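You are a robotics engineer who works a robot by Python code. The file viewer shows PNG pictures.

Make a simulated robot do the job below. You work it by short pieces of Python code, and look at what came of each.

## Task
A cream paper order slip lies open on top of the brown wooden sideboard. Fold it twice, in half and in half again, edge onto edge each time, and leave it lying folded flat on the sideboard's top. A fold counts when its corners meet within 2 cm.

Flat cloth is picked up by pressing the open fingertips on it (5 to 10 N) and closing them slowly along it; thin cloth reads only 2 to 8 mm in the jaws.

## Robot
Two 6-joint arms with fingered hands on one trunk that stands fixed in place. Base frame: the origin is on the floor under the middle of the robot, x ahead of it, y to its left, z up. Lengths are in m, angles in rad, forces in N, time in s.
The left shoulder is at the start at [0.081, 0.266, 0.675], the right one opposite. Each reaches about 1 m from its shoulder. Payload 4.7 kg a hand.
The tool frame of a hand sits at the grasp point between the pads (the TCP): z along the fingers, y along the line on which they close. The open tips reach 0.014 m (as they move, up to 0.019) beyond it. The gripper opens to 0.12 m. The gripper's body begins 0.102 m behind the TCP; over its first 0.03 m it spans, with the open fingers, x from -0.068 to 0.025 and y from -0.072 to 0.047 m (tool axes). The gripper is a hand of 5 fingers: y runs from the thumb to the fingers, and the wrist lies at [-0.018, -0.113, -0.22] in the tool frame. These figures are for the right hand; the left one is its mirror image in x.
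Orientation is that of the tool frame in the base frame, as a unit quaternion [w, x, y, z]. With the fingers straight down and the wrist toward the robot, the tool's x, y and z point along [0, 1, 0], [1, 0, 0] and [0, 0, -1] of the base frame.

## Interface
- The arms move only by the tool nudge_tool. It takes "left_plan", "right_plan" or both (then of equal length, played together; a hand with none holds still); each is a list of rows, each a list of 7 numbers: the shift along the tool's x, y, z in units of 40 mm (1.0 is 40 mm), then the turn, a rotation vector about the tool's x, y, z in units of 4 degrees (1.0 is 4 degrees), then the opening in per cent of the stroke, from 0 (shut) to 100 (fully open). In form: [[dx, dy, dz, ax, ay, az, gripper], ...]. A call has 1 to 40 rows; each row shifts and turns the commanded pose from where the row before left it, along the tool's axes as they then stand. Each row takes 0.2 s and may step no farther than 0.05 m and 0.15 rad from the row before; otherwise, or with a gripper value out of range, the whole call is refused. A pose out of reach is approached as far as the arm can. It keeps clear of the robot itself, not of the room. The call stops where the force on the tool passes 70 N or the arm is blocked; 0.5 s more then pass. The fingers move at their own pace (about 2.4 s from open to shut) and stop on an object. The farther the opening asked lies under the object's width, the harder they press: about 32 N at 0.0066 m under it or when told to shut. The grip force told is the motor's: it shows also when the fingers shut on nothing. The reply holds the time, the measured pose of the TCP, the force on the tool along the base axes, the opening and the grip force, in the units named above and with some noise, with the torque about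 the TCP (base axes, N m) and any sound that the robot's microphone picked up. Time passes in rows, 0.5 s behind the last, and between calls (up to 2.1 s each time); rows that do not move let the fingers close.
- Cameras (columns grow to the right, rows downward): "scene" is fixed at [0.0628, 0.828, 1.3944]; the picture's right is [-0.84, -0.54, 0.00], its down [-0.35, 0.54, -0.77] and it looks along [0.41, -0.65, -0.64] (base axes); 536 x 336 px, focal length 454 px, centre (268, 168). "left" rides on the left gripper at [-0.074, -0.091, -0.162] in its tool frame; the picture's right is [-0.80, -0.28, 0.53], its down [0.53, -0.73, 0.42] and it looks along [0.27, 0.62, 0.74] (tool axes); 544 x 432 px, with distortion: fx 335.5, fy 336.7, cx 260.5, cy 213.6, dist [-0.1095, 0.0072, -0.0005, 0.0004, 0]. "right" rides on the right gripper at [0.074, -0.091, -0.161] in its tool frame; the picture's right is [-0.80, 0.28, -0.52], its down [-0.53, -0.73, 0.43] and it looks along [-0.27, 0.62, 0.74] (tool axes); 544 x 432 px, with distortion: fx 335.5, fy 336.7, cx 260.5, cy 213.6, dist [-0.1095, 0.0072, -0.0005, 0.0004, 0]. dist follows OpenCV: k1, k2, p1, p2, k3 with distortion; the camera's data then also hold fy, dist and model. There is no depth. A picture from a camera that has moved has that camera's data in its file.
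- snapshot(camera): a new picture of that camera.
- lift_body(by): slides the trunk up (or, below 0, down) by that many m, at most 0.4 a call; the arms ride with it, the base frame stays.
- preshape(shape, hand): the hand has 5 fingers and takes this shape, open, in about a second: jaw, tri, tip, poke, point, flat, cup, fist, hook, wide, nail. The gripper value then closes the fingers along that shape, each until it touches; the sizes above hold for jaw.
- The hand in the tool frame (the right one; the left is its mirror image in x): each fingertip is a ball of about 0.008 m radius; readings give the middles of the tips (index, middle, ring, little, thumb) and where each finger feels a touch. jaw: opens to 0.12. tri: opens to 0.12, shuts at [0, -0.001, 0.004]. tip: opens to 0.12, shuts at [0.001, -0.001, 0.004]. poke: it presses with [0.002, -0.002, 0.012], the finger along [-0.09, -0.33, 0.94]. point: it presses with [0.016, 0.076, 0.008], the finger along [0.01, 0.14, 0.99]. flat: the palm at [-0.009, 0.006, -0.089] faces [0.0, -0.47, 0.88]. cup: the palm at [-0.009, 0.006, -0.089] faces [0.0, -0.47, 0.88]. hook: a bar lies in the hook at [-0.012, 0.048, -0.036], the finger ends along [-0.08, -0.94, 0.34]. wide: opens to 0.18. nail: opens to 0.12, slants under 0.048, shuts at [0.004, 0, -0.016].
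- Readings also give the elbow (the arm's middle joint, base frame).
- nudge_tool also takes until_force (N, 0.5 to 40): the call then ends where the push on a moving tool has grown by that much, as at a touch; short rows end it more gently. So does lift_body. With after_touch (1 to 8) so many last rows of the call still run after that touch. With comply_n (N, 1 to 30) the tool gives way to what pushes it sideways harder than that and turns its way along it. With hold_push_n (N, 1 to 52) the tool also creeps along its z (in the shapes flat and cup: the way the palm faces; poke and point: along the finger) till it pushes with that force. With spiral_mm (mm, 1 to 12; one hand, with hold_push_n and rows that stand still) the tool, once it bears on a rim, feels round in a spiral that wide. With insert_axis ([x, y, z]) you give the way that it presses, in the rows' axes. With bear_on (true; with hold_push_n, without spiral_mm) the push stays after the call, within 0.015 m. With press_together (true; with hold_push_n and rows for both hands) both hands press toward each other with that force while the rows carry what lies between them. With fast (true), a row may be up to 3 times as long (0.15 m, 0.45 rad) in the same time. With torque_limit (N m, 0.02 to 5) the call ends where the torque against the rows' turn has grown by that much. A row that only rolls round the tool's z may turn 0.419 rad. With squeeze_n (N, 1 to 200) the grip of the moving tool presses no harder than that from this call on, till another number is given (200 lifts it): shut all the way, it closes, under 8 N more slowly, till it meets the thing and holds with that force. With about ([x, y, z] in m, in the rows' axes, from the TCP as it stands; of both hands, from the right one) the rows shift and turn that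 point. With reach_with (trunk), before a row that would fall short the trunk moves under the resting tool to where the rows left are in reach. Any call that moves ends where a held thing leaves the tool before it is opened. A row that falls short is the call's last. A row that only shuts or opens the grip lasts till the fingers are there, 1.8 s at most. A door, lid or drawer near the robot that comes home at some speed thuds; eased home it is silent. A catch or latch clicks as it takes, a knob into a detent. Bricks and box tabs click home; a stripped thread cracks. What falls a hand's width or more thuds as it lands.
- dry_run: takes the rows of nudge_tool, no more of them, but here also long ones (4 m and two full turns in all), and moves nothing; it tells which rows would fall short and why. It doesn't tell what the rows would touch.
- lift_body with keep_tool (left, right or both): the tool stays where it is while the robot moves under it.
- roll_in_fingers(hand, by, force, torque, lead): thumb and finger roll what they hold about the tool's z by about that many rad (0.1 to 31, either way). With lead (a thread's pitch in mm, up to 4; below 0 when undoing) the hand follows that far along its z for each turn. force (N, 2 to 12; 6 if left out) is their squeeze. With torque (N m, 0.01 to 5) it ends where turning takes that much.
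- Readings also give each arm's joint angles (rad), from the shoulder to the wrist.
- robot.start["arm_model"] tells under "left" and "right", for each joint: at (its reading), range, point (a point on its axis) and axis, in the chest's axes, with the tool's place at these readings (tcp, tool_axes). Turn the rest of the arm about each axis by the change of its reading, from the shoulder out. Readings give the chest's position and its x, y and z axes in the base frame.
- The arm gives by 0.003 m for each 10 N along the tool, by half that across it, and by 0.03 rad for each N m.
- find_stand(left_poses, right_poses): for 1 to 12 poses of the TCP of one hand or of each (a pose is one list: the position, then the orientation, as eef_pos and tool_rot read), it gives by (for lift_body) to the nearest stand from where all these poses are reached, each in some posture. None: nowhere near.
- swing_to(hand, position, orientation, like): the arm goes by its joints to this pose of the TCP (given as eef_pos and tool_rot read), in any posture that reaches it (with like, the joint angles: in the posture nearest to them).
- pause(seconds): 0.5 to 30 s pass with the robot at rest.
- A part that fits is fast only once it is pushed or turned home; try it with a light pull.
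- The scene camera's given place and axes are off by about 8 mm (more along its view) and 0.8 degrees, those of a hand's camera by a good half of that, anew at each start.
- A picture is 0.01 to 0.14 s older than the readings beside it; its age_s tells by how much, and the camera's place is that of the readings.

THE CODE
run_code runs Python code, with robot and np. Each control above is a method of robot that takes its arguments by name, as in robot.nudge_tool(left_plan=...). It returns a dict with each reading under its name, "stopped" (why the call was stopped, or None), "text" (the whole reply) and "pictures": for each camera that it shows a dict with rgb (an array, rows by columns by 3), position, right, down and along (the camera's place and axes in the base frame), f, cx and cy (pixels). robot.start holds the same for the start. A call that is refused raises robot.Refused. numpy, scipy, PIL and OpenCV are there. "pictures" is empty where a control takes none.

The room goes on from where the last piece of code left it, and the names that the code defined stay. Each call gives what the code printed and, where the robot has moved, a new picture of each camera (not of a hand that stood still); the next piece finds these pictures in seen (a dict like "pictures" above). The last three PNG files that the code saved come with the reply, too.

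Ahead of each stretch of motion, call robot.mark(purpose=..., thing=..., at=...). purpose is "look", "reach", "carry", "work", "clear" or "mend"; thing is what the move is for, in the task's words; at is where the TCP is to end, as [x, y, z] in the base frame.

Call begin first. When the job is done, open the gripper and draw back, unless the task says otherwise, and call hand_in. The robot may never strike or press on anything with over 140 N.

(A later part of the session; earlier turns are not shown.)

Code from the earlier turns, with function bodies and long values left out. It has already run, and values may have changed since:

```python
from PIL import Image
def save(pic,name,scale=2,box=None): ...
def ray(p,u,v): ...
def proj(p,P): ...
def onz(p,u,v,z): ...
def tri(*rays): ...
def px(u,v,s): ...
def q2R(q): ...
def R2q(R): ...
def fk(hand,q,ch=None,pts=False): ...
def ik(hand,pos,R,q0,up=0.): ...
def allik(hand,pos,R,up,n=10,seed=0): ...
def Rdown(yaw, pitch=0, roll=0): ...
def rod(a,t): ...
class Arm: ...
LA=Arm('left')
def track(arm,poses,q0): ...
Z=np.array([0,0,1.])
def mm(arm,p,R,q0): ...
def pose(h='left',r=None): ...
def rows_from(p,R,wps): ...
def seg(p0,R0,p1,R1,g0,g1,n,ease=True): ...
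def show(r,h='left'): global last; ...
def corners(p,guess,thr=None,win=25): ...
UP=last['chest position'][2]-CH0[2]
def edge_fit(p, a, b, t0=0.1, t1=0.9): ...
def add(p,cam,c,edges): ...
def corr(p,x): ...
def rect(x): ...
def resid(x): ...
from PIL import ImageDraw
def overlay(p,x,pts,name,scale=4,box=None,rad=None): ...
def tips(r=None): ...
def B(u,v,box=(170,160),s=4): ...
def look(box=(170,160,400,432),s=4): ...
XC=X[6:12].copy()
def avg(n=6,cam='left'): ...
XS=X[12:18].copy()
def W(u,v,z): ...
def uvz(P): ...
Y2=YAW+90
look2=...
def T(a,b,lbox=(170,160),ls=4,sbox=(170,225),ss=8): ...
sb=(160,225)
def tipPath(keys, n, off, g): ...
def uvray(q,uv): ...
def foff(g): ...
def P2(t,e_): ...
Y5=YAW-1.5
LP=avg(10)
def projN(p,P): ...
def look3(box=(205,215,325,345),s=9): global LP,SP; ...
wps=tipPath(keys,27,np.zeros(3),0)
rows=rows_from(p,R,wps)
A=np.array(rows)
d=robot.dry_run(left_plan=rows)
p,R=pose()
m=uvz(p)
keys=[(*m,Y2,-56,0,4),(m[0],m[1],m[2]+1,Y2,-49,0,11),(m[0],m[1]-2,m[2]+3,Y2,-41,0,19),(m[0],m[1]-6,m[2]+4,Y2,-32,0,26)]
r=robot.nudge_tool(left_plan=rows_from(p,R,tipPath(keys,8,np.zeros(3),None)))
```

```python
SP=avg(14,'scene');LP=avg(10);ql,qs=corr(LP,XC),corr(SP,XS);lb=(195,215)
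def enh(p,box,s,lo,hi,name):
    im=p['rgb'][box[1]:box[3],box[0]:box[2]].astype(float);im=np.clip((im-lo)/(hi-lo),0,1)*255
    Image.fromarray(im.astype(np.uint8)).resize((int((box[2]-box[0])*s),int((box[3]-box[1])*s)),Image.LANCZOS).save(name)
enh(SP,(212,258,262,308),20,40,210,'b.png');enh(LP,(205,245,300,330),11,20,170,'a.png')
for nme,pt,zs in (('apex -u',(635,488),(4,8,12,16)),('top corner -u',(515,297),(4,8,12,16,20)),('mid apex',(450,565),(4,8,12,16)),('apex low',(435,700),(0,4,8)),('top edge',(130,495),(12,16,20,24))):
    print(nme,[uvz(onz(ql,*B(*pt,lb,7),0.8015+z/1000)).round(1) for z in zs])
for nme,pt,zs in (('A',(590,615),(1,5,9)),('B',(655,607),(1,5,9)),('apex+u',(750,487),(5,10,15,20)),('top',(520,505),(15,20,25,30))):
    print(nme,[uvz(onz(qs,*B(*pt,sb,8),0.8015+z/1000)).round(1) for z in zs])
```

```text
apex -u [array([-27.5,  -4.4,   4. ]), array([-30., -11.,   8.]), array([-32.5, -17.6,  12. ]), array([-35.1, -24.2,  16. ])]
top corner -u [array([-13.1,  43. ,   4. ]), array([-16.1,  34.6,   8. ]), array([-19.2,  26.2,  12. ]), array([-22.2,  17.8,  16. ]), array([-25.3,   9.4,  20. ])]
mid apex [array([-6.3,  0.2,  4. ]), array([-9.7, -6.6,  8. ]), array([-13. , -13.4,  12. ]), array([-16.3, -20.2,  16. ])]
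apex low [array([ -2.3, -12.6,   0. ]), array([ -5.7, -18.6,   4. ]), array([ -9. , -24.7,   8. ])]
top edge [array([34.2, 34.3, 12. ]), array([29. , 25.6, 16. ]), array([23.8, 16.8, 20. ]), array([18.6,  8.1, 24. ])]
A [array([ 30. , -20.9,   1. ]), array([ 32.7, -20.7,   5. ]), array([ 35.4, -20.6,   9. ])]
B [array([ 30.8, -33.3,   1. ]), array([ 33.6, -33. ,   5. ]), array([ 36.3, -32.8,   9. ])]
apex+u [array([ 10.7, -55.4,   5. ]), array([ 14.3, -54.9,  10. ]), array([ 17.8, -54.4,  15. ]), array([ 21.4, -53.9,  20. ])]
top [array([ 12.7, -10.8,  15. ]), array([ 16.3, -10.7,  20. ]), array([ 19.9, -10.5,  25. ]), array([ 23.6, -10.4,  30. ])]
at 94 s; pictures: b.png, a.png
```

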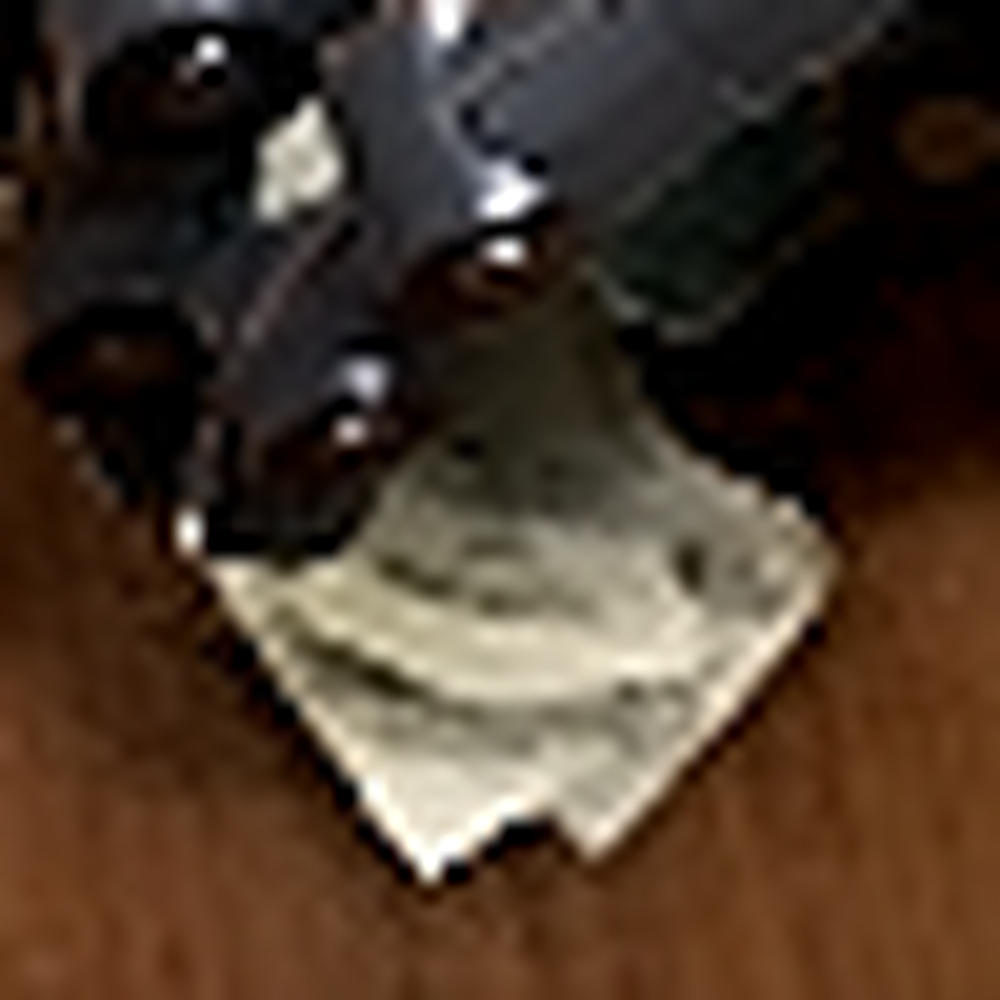

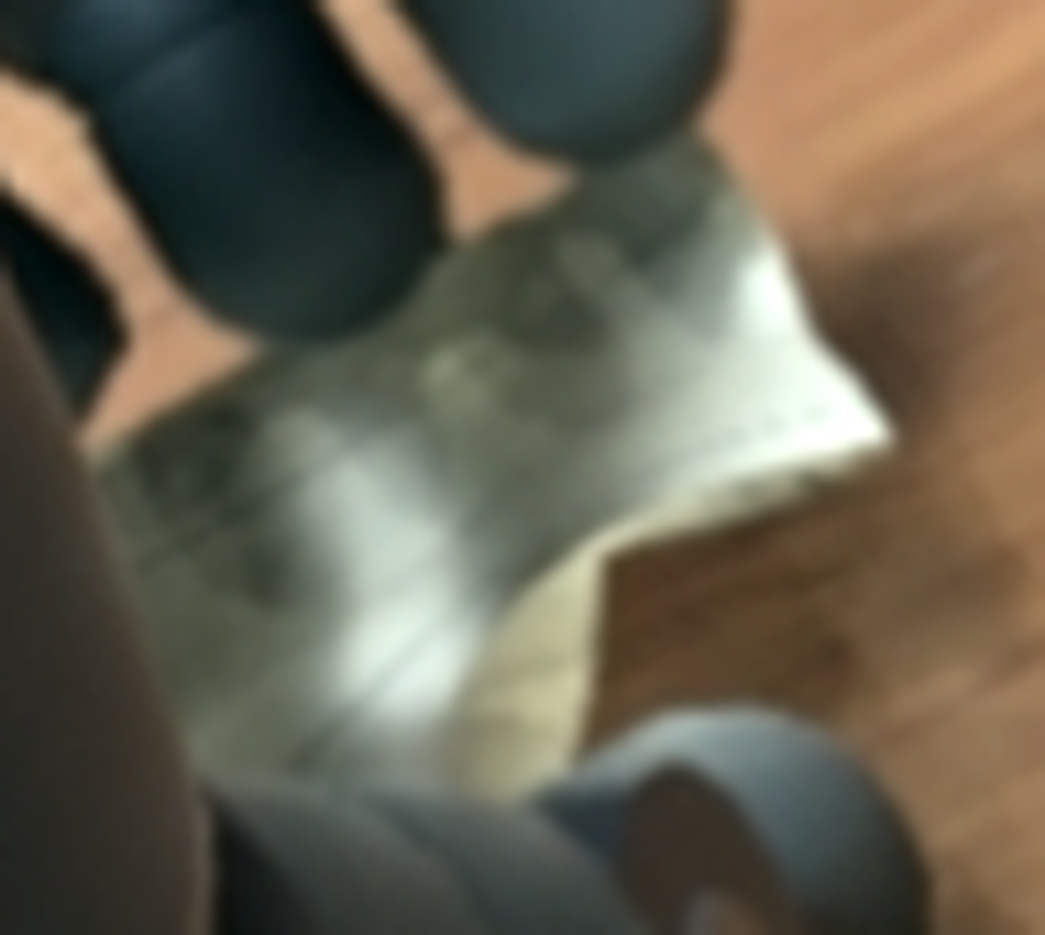

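```python
p,R=pose();m=uvz(p)
keys=[(*m,Y2,-32,0,26),(m[0]-1,m[1]-3,m[2]+9,Y2-2,-22,0,28),(m[0]-1,m[1]-5,m[2]+21,Y2-10,-10,-2,30),(m[0],m[1]-6,m[2]+28,Y2-20,0,-4,32)]
r=robot.nudge_tool(left_plan=rows_from(p,R,tipPath(keys,8,np.zeros(3),None)));show(r);print([uvz(t) for t in tips()])
SP=avg(14,'scene');LP=avg(10);ql,qs=corr(LP,XC),corr(SP,XS)
enh(SP,(205,255,262,312),18,30,220,'b.png');enh(LP,(205,235,325,355),9,20,210,'a.png')
```

```text
t 95.7 stopped None
   left_eef_pos: [0.356, 0.4823, 0.8548]
   left_tool_rot: [0.03, 0.543, 0.839, -0.02]
   left_ft_force: [0.3, -0.1, 0.0]
   left_ft_torque: [-0.02, 0.05, -0.02]
   left_finger_gap: 0.0389
   left_grasp_force: 0.1
   left_shape: jaw
   left_fingertips: [[-0.0072, 0.0283, 0.0045], [0.0133, 0.0288, 0.0038], [0.0324, 0.0282, 0.0016], [0.0505, 0.0302, -0.0142], [-0.0003, -0.0278, 0.0033]]
   left_joint angles: [-0.459, 0.777, 0.0, 2.292, 0.29, -1.164, 0.871]
   left_elbow: [-0.0775, 0.5589, 1.0672]
   left joints allow a turn about the tool's z of: [2.618, -1.047]
   trunk travel left (down, up): [-0.823, 0.117]
   chest position: [0.0033, 0.0024, 1.3472]
[array([-37.9594,  -9.6829,  49.3028]), array([-18.9116,  -2.0959,  48.5233]), array([-0.6903,  4.0137, 49.3419]), array([16.6069, 12.5678, 63.7947]), array([-11.9408, -59.8698,  50.0574])]
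at 96 s; pictures: scene, left, b.png, a.png
```

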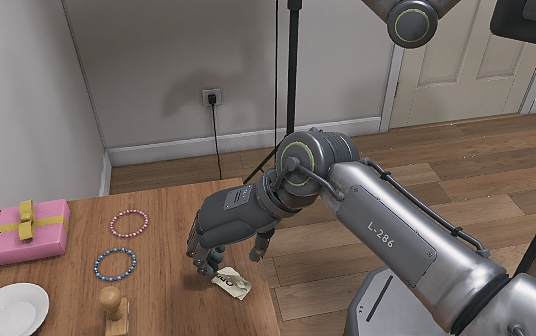

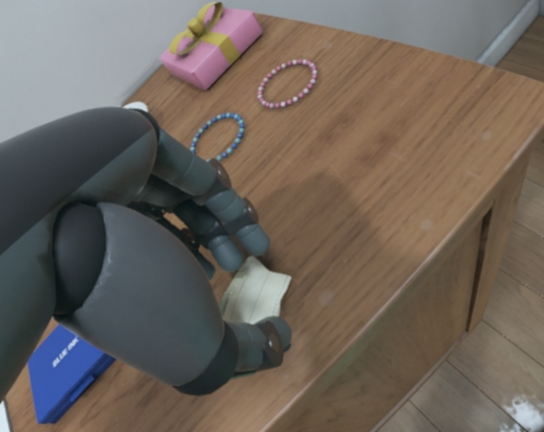

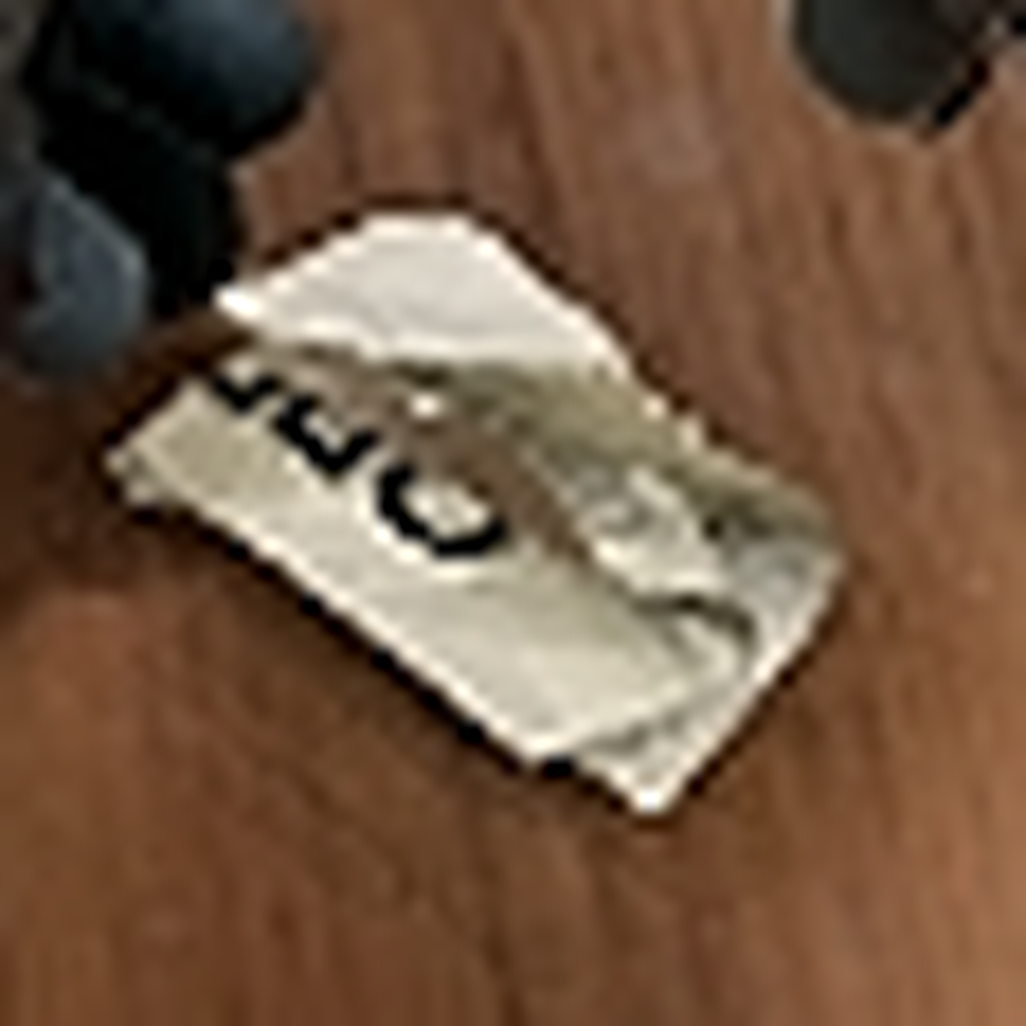

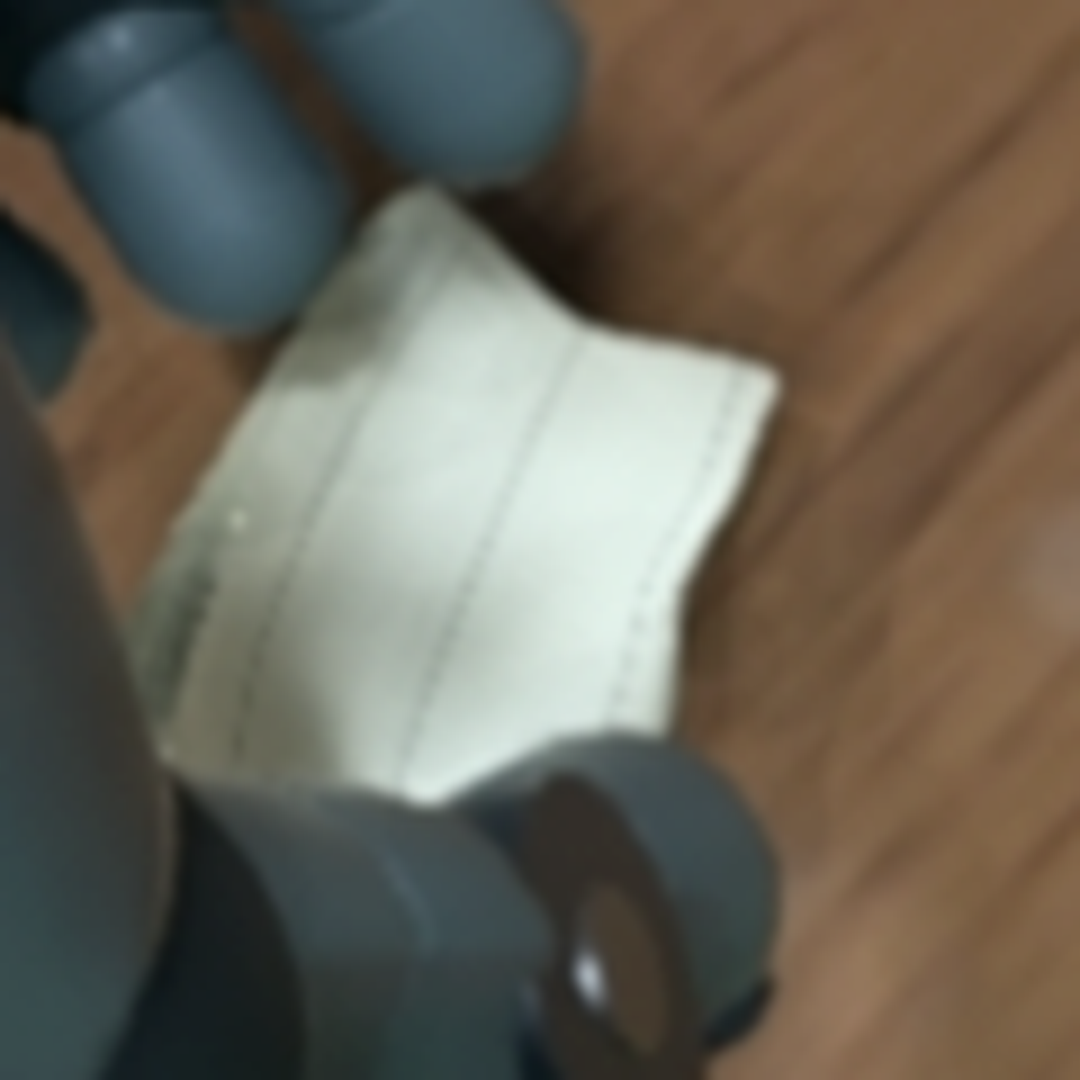

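```python
lb=(205,235);sb2=(205,255)
print('apex-u',T((780,380),(470,222),lb,9,sb2,18),T((780,380),(440,212),lb,9,sb2,18))
print('kink',T((583,322),(370,220),lb,9,sb2,18))
print('top corner -u',T((428,182),(218,298),lb,9,sb2,18))
print('apex mid',T((683,590),(600,330),lb,9,sb2,18))
for nme,pt,zs in (('low corner -u',(108,462),(1,5,9)),('inner low corner',(535,765),(1,5,9)),('outer low corner',(650,812),(1,5,9)),('apex far',(842,560),(2,6,10)),('top far a',(590,555),(25,30,35)),('top far b',(570,490),(25,30,35,40))):
    print(nme,[uvz(onz(qs,*B(*pt,sb2,18),0.8015+z/1000)).round(1) for z in zs])
for yaw in (70,75,81):
    for pitch in (-10,0,5):
        rr=LA.ik(W(-10,-45,14),Rdown(yaw,pitch,-6),UP,tol=.5);print(yaw,pitch,[(np.round(a,2).tolist(),round(b,2)) for a,b in rr if a[5]<0][:1])
```

```text
apex-u (array([-35.1, -23. ,   5.8]), np.float64(4.0)) (array([-35.8, -21.5,   5.6]), np.float64(2.7))
kink (array([-28.2, -13.9,  17.4]), np.float64(4.0))
top corner -u (array([-25. ,   2.1,  18.2]), np.float64(7.1))
apex mid (array([-19. , -31.7,   8.7]), np.float64(4.8))
low corner -u [array([-16.1,   8.7,   1. ]), array([-13.1,   8.7,   5. ]), array([-10.1,   8.7,   9. ])]
inner low corner [array([ 22.6, -23.5,   1. ]), array([ 25.3, -23.3,   5. ]), array([ 28.1, -23.1,   9. ])]
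outer low corner [array([ 29.2, -32.3,   1. ]), array([ 31.9, -32.1,   5. ]), array([ 34.6, -31.8,   9. ])]
apex far [array([  8.2, -52.6,   2. ]), array([ 11.1, -52.2,   6. ]), array([ 14. , -51.8,  10. ])]
top far a [array([ 19.8, -29.9,  25. ]), array([ 23.4, -29.6,  30. ]), array([ 27.1, -29.2,  35. ])]
top far b [array([ 13. , -29.2,  25. ]), array([ 16.7, -28.9,  30. ]), array([ 20.4, -28.6,  35. ]), array([ 24.1, -28.3,  40. ])]
70 -10 [([-0.39, 0.25, 0.0, 2.25, -0.48, -1.47, 1.23], np.float64(0.27))]
70 0 [([-0.36, 0.41, 0.0, 2.26, -0.2, -1.62, 1.32], np.float64(0.25))]
70 5 [([-0.34, 0.49, 0.0, 2.25, -0.05, -1.65, 1.38], np.float64(0.26))]
75 -10 [([-0.36, 0.22, 0.0, 2.23, -0.53, -1.54, 1.27], np.float64(0.28))]
75 0 [([-0.34, 0.38, 0.0, 2.25, -0.24, -1.68, 1.36], np.float64(0.26))]
75 5 [([-0.32, 0.46, 0.0, 2.25, -0.08, -1.71, 1.43], np.float64(0.27))]
81 -10 [([-0.33, 0.19, 0.0, 2.22, -0.59, -1.62, 1.32], np.float64(0.3))]
81 0 [([-0.31, 0.35, 0.0, 2.24, -0.28, -1.75, 1.42], np.float64(0.26))]
81 5 [([-0.3, 0.44, 0.0, 2.24, -0.12, -1.78, 1.5], np.float64(0.23))]
at 96 s; pictures: none, as the robot has not moved
```

```python
def epi(pts,lb,ls,box,s,name,zs=(0,10,20,30,40)):
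    im=SP['rgb'][box[1]:box[3],box[0]:box[2]];im=Image.fromarray(im).resize((im.shape[1]*s,im.shape[0]*s),Image.BICUBIC);d=ImageDraw.Draw(im)
    cols=[(255,0,0),(0,255,0),(0,128,255),(255,255,0),(255,0,255),(0,255,255)]
    for c,pt in zip(cols,pts):
        L=[tuple((proj(corr(SP,XS),onz(corr(LP,XC),*B(*pt,lb,ls),0.8015+z/1000))-box[:2]+0.5)*s) for z in zs]
        d.line(L,fill=c)
        for z,l in zip(zs,L): d.ellipse([l[0]-3,l[1]-3,l[0]+3,l[1]+3],outline=c);d.text((l[0]+4,l[1]),str(z),fill=c)
    for t in tips():
        u,v=(proj(corr(SP,XS),t)-box[:2]+0.5)*s;r_=0.008*454/0.69*s;d.ellipse([u-r_,v-r_,u+r_,v+r_],outline=(255,255,255))
    im.save(name)
epi([(780,380),(583,322),(428,182),(683,590),(140,620)],lb,9,(190,240,275,315),13,'b.png')
overlay(LP,XC,tips(),'a.png',6,(180,200,340,380),[.008]*5)
```

```text
at 96 s; pictures: b.png, a.png
```

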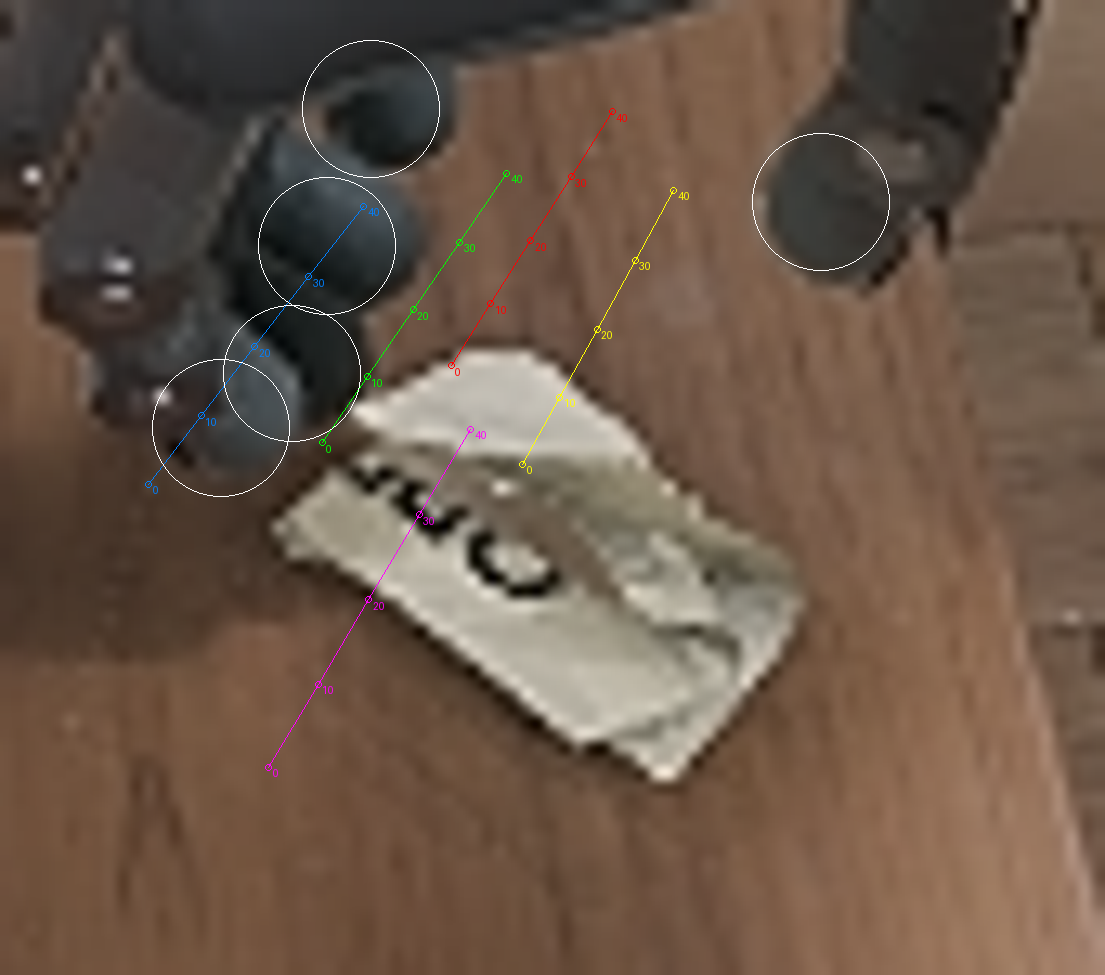

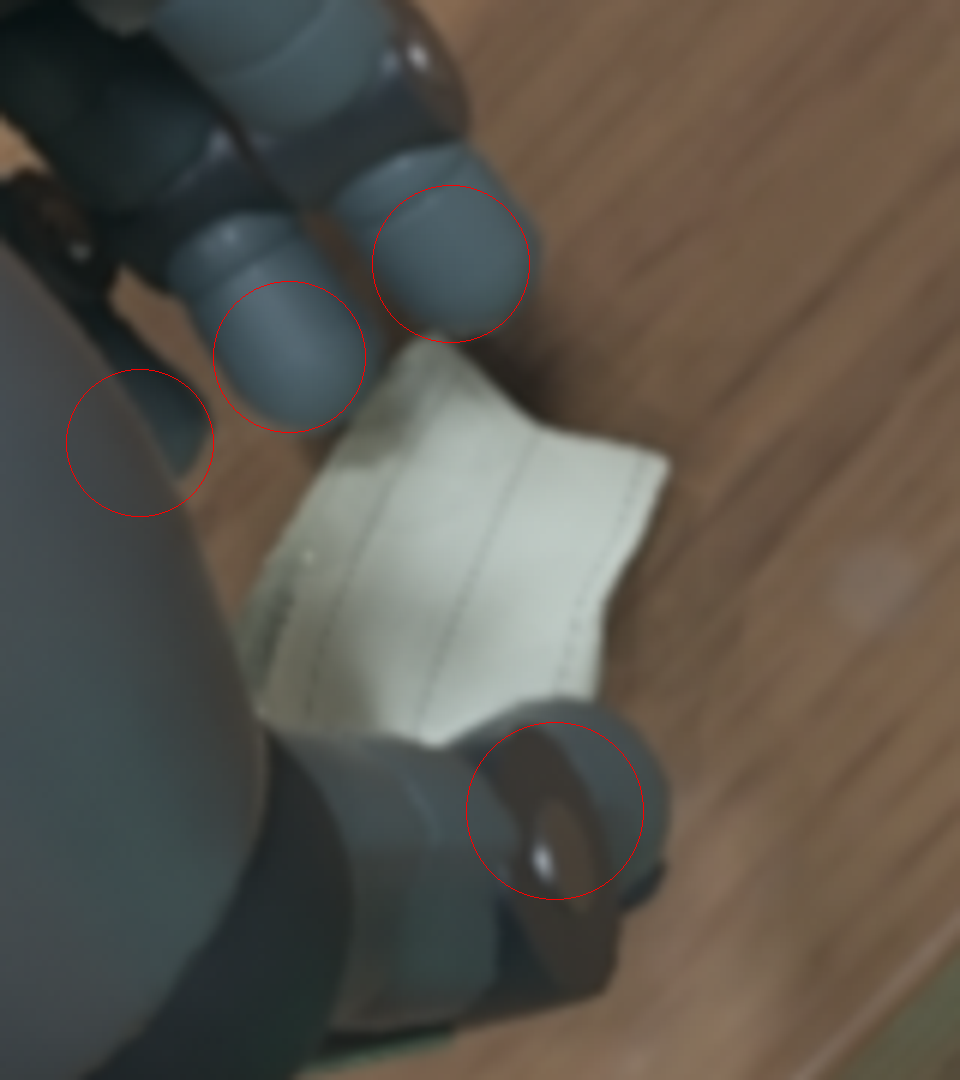

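```python
A0=np.array([-36,-20.]);dd=np.array([np.cos(np.radians(35)),-np.sin(np.radians(35))]);nn=np.array([-dd[1],dd[0]])
def P3(t,n): return A0+t*dd+n*nn
p,R=pose();m=uvz(p+R@foff(32));Y6=Y2+35
keys=[(*m,Y2-20,0,-4,32),(-14,-14,51,Y2+2,1,0,29),(*P3(29,7),48,Y2+24,3,5,26),(*P3(29,7),37,Y6,5,9,25),(*P3(29,9),24,Y6,5,7,25),(*P3(29,10),15,Y6,5,0,25)]
wps=tipPath(keys,17,foff,None);rows=rows_from(p,R,wps);A=np.array(rows);print(np.radians(np.linalg.norm(A[:,3:6],axis=1).max()*4))
d=robot.dry_run(left_plan=rows);print(d['text'][:60])
if d['text'].startswith('every'):
    robot.mark(purpose='work',thing='order slip, press the second fold',at=(wps[-1][0]-Z*0.005).tolist())
    r=robot.nudge_tool(left_plan=rows);show(r);print([uvz(t) for t in tips()])
    def look4(lbox=(195,205,335,345),sbox=(195,250,265,320)):
        global SP,LP,ql,qs
        SP=avg(12,'scene');LP=avg(8);ql,qs=corr(LP,XC),corr(SP,XS)
        enh(SP,sbox,14,20,220,'b.png');enh(LP,lbox,7,10,210,'a.png')
    look4()
```

```text
0.12712087990517545
left hand would fall short: row 9 (row 9: joint 5 at its end
at 96 s; pictures: scene
```

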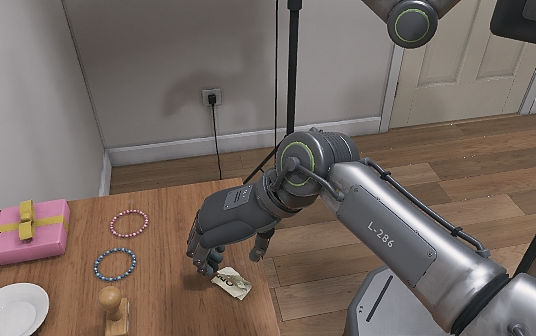

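```python
Y6=Y2+33
keys=[(*m,Y2-20,0,-4,32),(-14,-14,51,Y2+2,0,-2,29),(*P3(29,7),48,Y2+22,1,1,26),(*P3(29,7),37,Y6-2,3,3,25),(*P3(29,9),24,Y6,4,2,25),(*P3(29,10),15,Y6,5,-3,25)]
wps=tipPath(keys,17,foff,None);rows=rows_from(p,R,wps)
d=robot.dry_run(left_plan=rows);print(d['text'][:60])
def look4(lbox=(195,205,335,345),sbox=(195,250,265,320)):
    global SP,LP,ql,qs
    SP=avg(12,'scene');LP=avg(8);ql,qs=corr(LP,XC),corr(SP,XS)
    enh(SP,sbox,14,20,220,'b.png');enh(LP,lbox,7,10,210,'a.png')
if d['text'].startswith('every'):
    robot.mark(purpose='work',thing='order slip, press the second fold',at=(wps[-1][0]-Z*0.005).tolist())
    r=robot.nudge_tool(left_plan=rows);show(r);print([uvz(t) for t in tips()])
    look4()
```

```text
every row is in reach
left fingertips at the last pose, as n
t 99.6 stopped None
   left_eef_pos: [0.3574, 0.4715, 0.8244]
   left_tool_rot: [0.025, 0.107, 0.993, -0.044]
   left_ft_force: [-0.1, 0.0, 0.0]
   left_ft_torque: [0.04, 0.02, 0.01]
   left_finger_gap: 0.0312
   left_grasp_force: 0.1
   left_shape: jaw
   left_fingertips: [[-0.0069, 0.024, 0.0044], [0.0129, 0.0232, 0.0039], [0.0328, 0.0233, -0.0007], [0.0508, 0.0272, -0.0139], [0.0, -0.0251, 0.0038]]
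   left_joint angles: [-0.243, 0.401, 0.0, 2.243, -0.154, -1.836, 1.382]
   left_elbow: [-0.0043, 0.4322, 0.9608]
   left joints allow a turn about the tool's z of: [3.665, -0.175]
   trunk travel left (down, up): [-0.823, 0.117]
   chest position: [0.0039, 0.001, 1.3458]
[array([-22.8988, -16.5096,  16.9614]), array([ -6.7741, -28.0229,  16.355 ]), array([ 10.3101, -38.6905,  19.7479]), array([ 28.6871, -44.8295,  31.4972]), array([-43.7833, -61.285 ,  21.1784])]
at 100 s; pictures: scene, left, b.png, a.png
```

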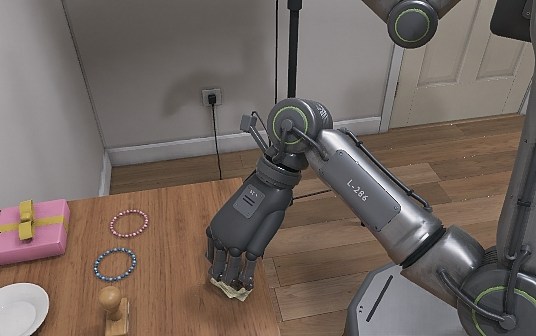

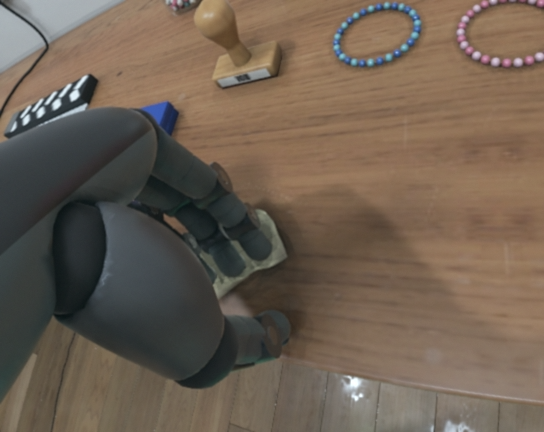

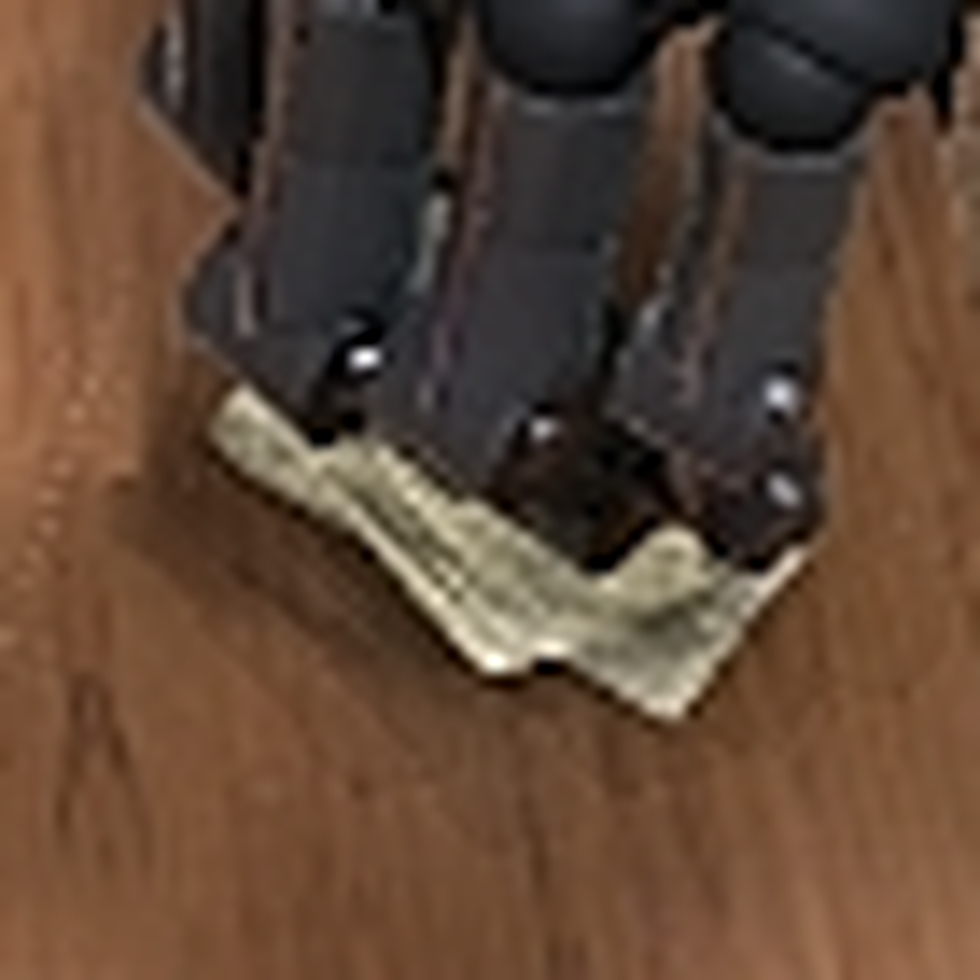

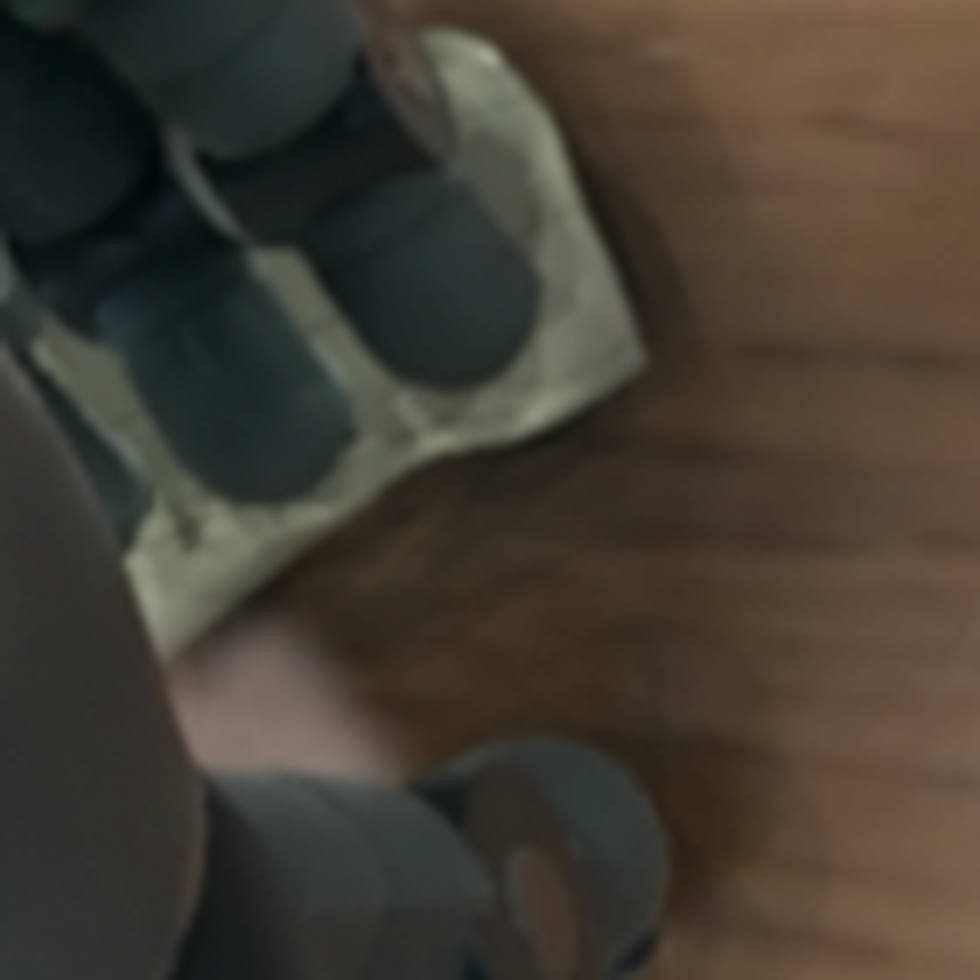

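```python
p,R=pose();m=uvz(p+R@foff(25))
wps=tipPath([(*m,Y6,5,-3),(m[0],m[1],12.5,Y6,6,-6)],3,foff(25),25)
rows=rows_from(p,R,wps)+[[0,0,0,0,0,0,25]]*12
r=robot.nudge_tool(left_plan=rows,hold_push_n=24,bear_on=True);show(r);print([uvz(t) for t in tips()])
look4()
```

```text
t 103.0 stopped None
   left_eef_pos: [0.3568, 0.4716, 0.8171]
   left_tool_rot: [0.043, 0.108, 0.992, -0.048]
   left_ft_force: [-5.0, 2.2, 24.0]
   left_mean force: [-3.06, 3.52, 22.9]
   left_still pressing with: 24
   left_ft_torque: [0.61, 0.21, 0.07]
   left_finger_gap: 0.0296
   left_grasp_force: 0.0
   left_shape: jaw
   left_fingertips: [[-0.0069, 0.024, 0.0044], [0.0128, 0.0224, 0.006], [0.0326, 0.0248, 0.0006], [0.0508, 0.0272, -0.0139], [0.0, -0.0251, 0.0038]]
   left_touch: [-, [0.0181, 0.0195, 0.0138], -, -, -]
   left_joint angles: [-0.265, 0.403, 0.0, 2.225, -0.141, -1.77, 1.41]
   left_elbow: [-0.0171, 0.4319, 0.9614]
   left joints allow a turn about the tool's z of: [3.665, -0.349]
   trunk travel left (down, up): [-0.823, 0.117]
   chest position: [0.001, 0.0002, 1.3471]
[array([-22.6195, -16.7643,   9.8339]), array([ -7.2996, -28.9048,   6.4996]), array([ 11.1541, -37.613 ,   9.7538]), array([ 29.4333, -45.2663,  22.1855]), array([-43.3292, -61.6265,  13.989 ])]
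at 103 s; pictures: scene, left, b.png, a.png
```

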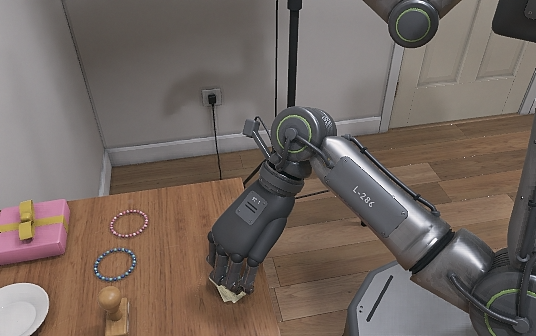

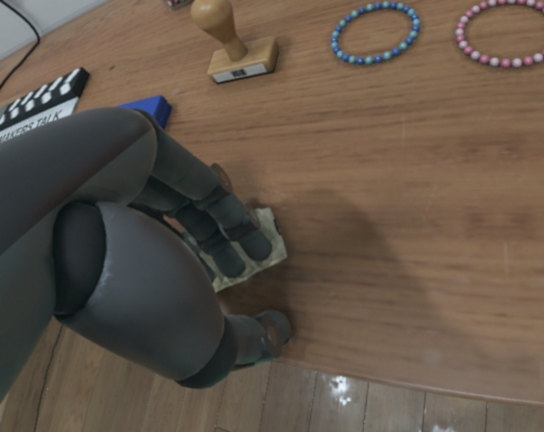

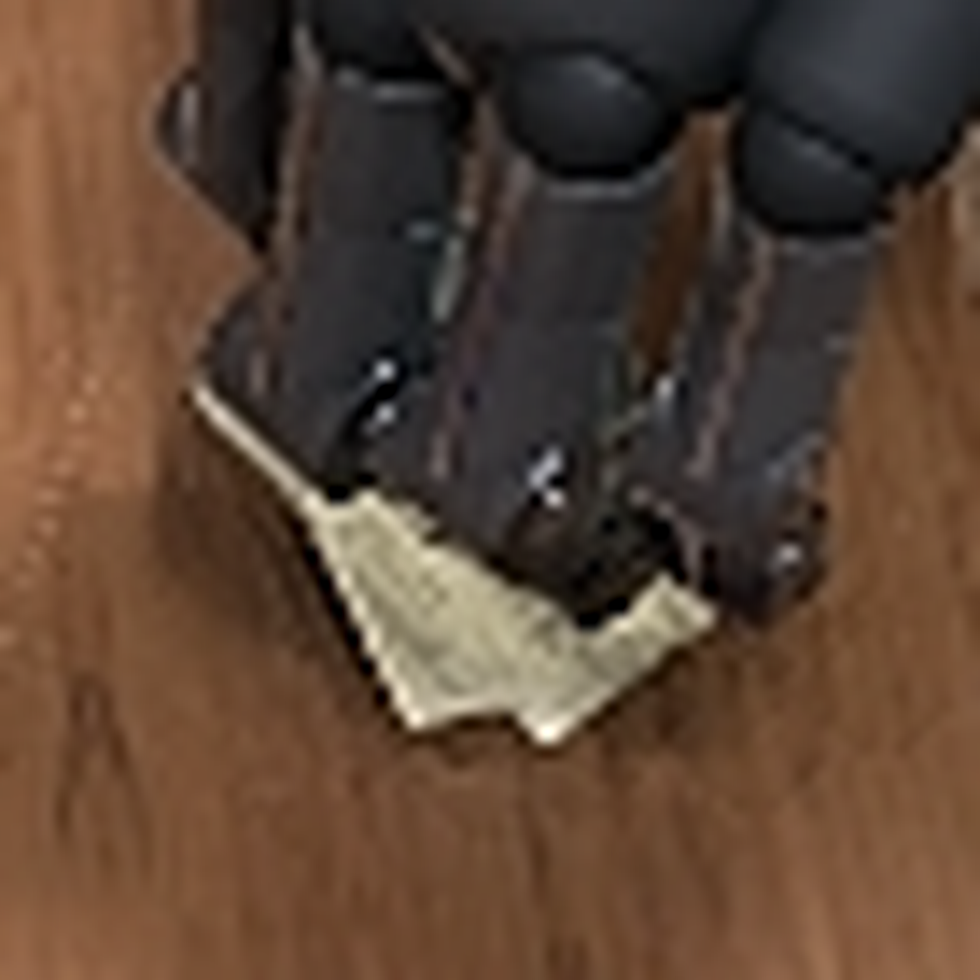

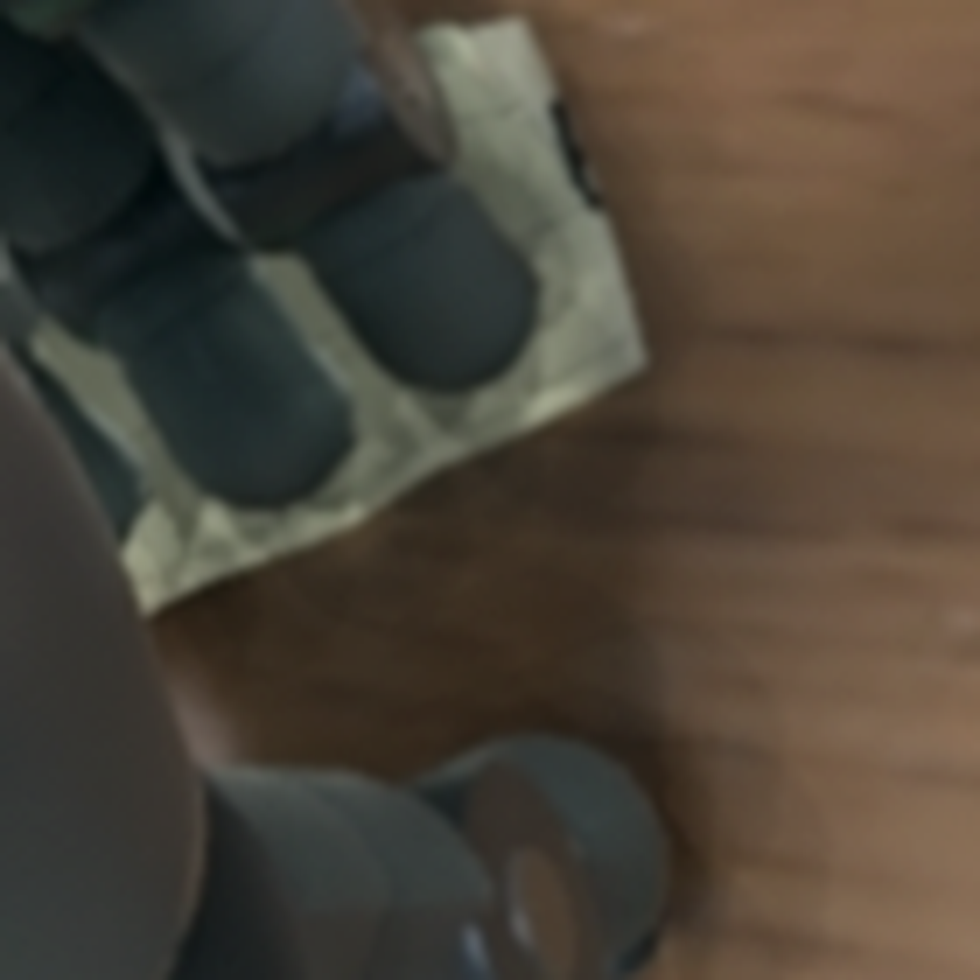

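```python
p,R=pose();m=uvz(p)
keys=[(*m,Y6,6,-6,25),(m[0],m[1],m[2]+18,Y6,5,-6,25),(m[0]-2,m[1]-3,m[2]+38,Y6-6,1,-6,25),(m[0]-8,m[1]-4,m[2]+54,Y6-14,-4,-6,25)]
wps=tipPath(keys,8,np.zeros(3),None);rows=rows_from(p,R,wps);print(robot.dry_run(left_plan=rows)['text'][:60])
robot.mark(purpose='clear',thing='order slip, after pressing the second fold',at=wps[-1][0].tolist())
r=robot.nudge_tool(left_plan=rows);show(r);print([uvz(t) for t in tips()])
look4((205,205,345,345))
```

```text
every row is in reach
left fingertips at the last pose, as n
t 105.2 stopped None
   left_eef_pos: [0.3595, 0.464, 0.8598]
   left_tool_rot: [0.061, 0.229, 0.971, 0.011]
   left_ft_force: [0.6, 0.5, -0.7]
   left_ft_torque: [0.0, 0.0, 0.03]
   left_finger_gap: 0.0298
   left_grasp_force: 0.0
   left_shape: jaw
   left_fingertips: [[-0.0074, 0.0235, 0.0052], [0.0132, 0.024, 0.0034], [0.0326, 0.0248, 0.0006], [0.0508, 0.0272, -0.0139], [0.0, -0.0251, 0.0038]]
   left_joint angles: [-0.316, 0.379, 0.0, 2.372, -0.23, -1.676, 1.176]
   left_elbow: [-0.0387, 0.4202, 0.9618]
   left joints allow a turn about the tool's z of: [3.491, -0.349]
   trunk travel left (down, up): [-0.823, 0.117]
   chest position: [0.0036, 0.0012, 1.3464]
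[array([-36.3455, -18.9609,  55.1396]), array([-16.6425, -25.2347,  54.6119]), array([  2.1214, -30.9248,  55.2275]), array([ 21.3488, -35.6984,  67.6682]), array([-45.1587, -67.3095,  53.2907])]
at 105 s; pictures: scene, left, b.png, a.png
```

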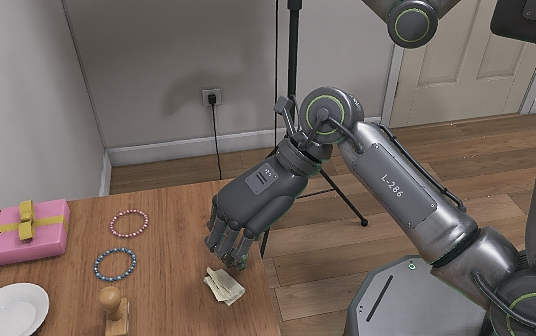

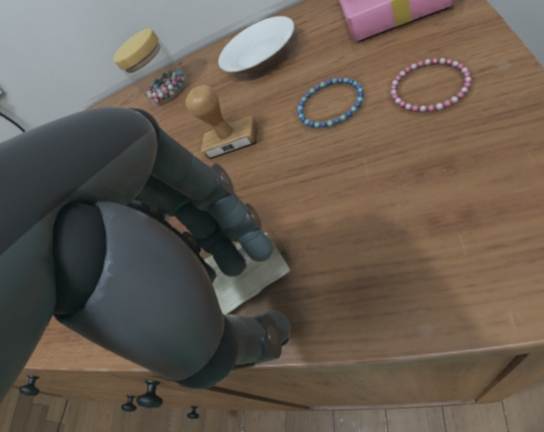

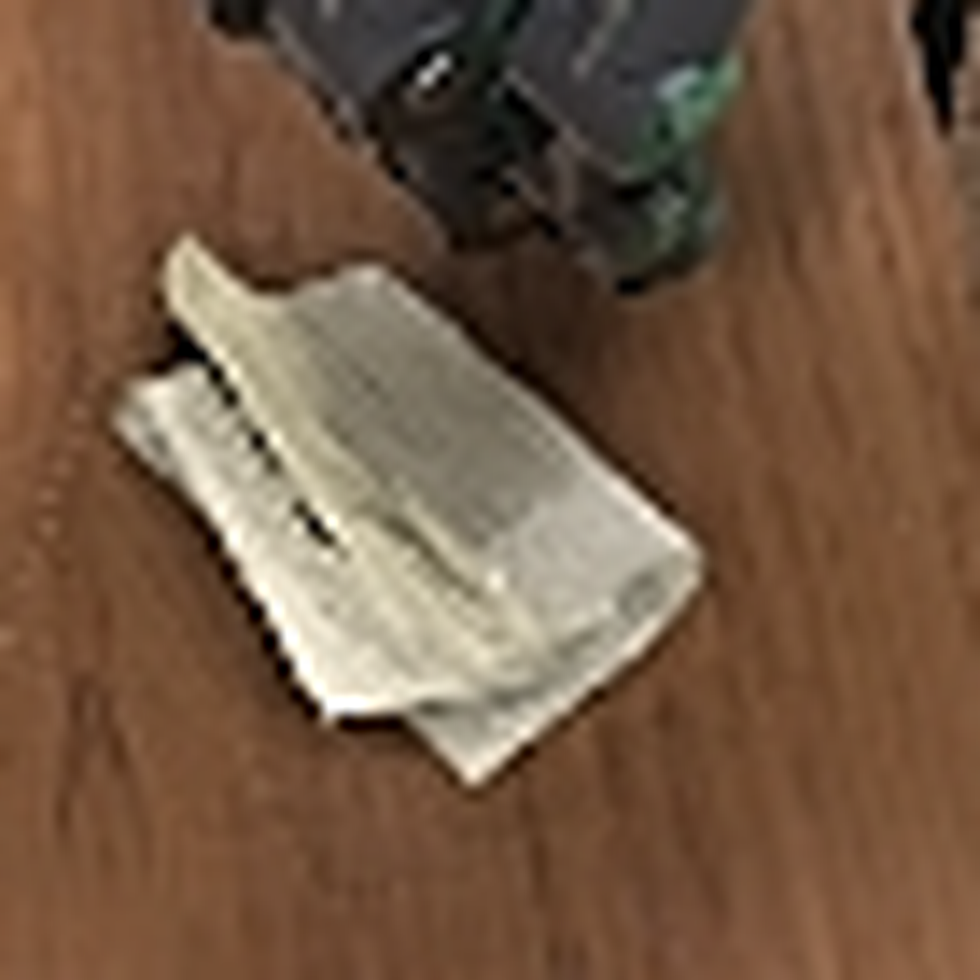

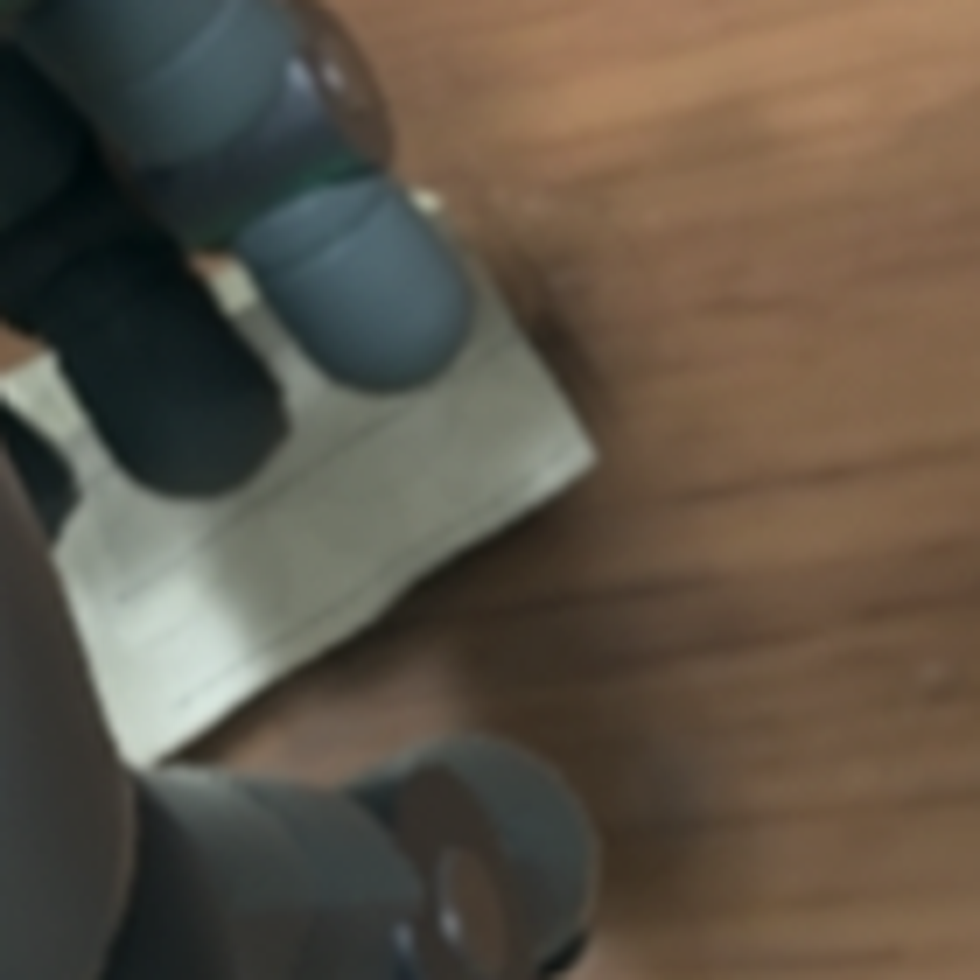

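```python
lb=(205,205);sb2=(195,250)
print('apex-u',T((597,458),(372,265),lb,7,sb2,14));print('apex far',T((138,768),(703,562),lb,7,sb2,14))
print('top -u',T((430,197),(187,237),lb,7,sb2,14));print('top outer far',T((55,552),(495,580),lb,7,sb2,14))
for nme,pt,zs in (('low -u',(115,425),(1,5,9)),('inner low',(330,715),(1,5,9,13)),('outer low',(472,785),(1,5,9))):
    print(nme,[uvz(onz(qs,*B(*pt,sb2,14),0.8015+z/1000)).round(1) for z in zs])
epi([(597,458),(138,768),(430,197),(55,552),(0,382),(225,265)],lb,7,(195,255,255,312),18,'b.png',zs=(0,10,20,30))
SP=avg(30,'scene');enh(SP,(198,262,250,310),20,70,215,'a.png')
```

```text
apex-u (array([-36.9,  -9.9,  -0.2]), np.float64(0.8))
apex far (array([ 14.7, -40. ,   4.4]), np.float64(1.2))
top -u (array([-27.4,  11.1,  23.1]), np.float64(1.5))
top outer far (array([ 20.6, -17.7,  15.6]), np.float64(0.3))
low -u [array([-19.3,  20.7,   1. ]), array([-16.3,  20.6,   5. ]), array([-13.2,  20.5,   9. ])]
inner low [array([23.7,  1.5,  1. ]), array([26.5,  1.5,  5. ]), array([29.2,  1.6,  9. ]), array([32. ,  1.6, 13. ])]
outer low [array([ 35.6, -12.4,   1. ]), array([ 38.3, -12.3,   5. ]), array([ 41. , -12.2,   9. ])]
at 105 s; pictures: b.png, a.png
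```

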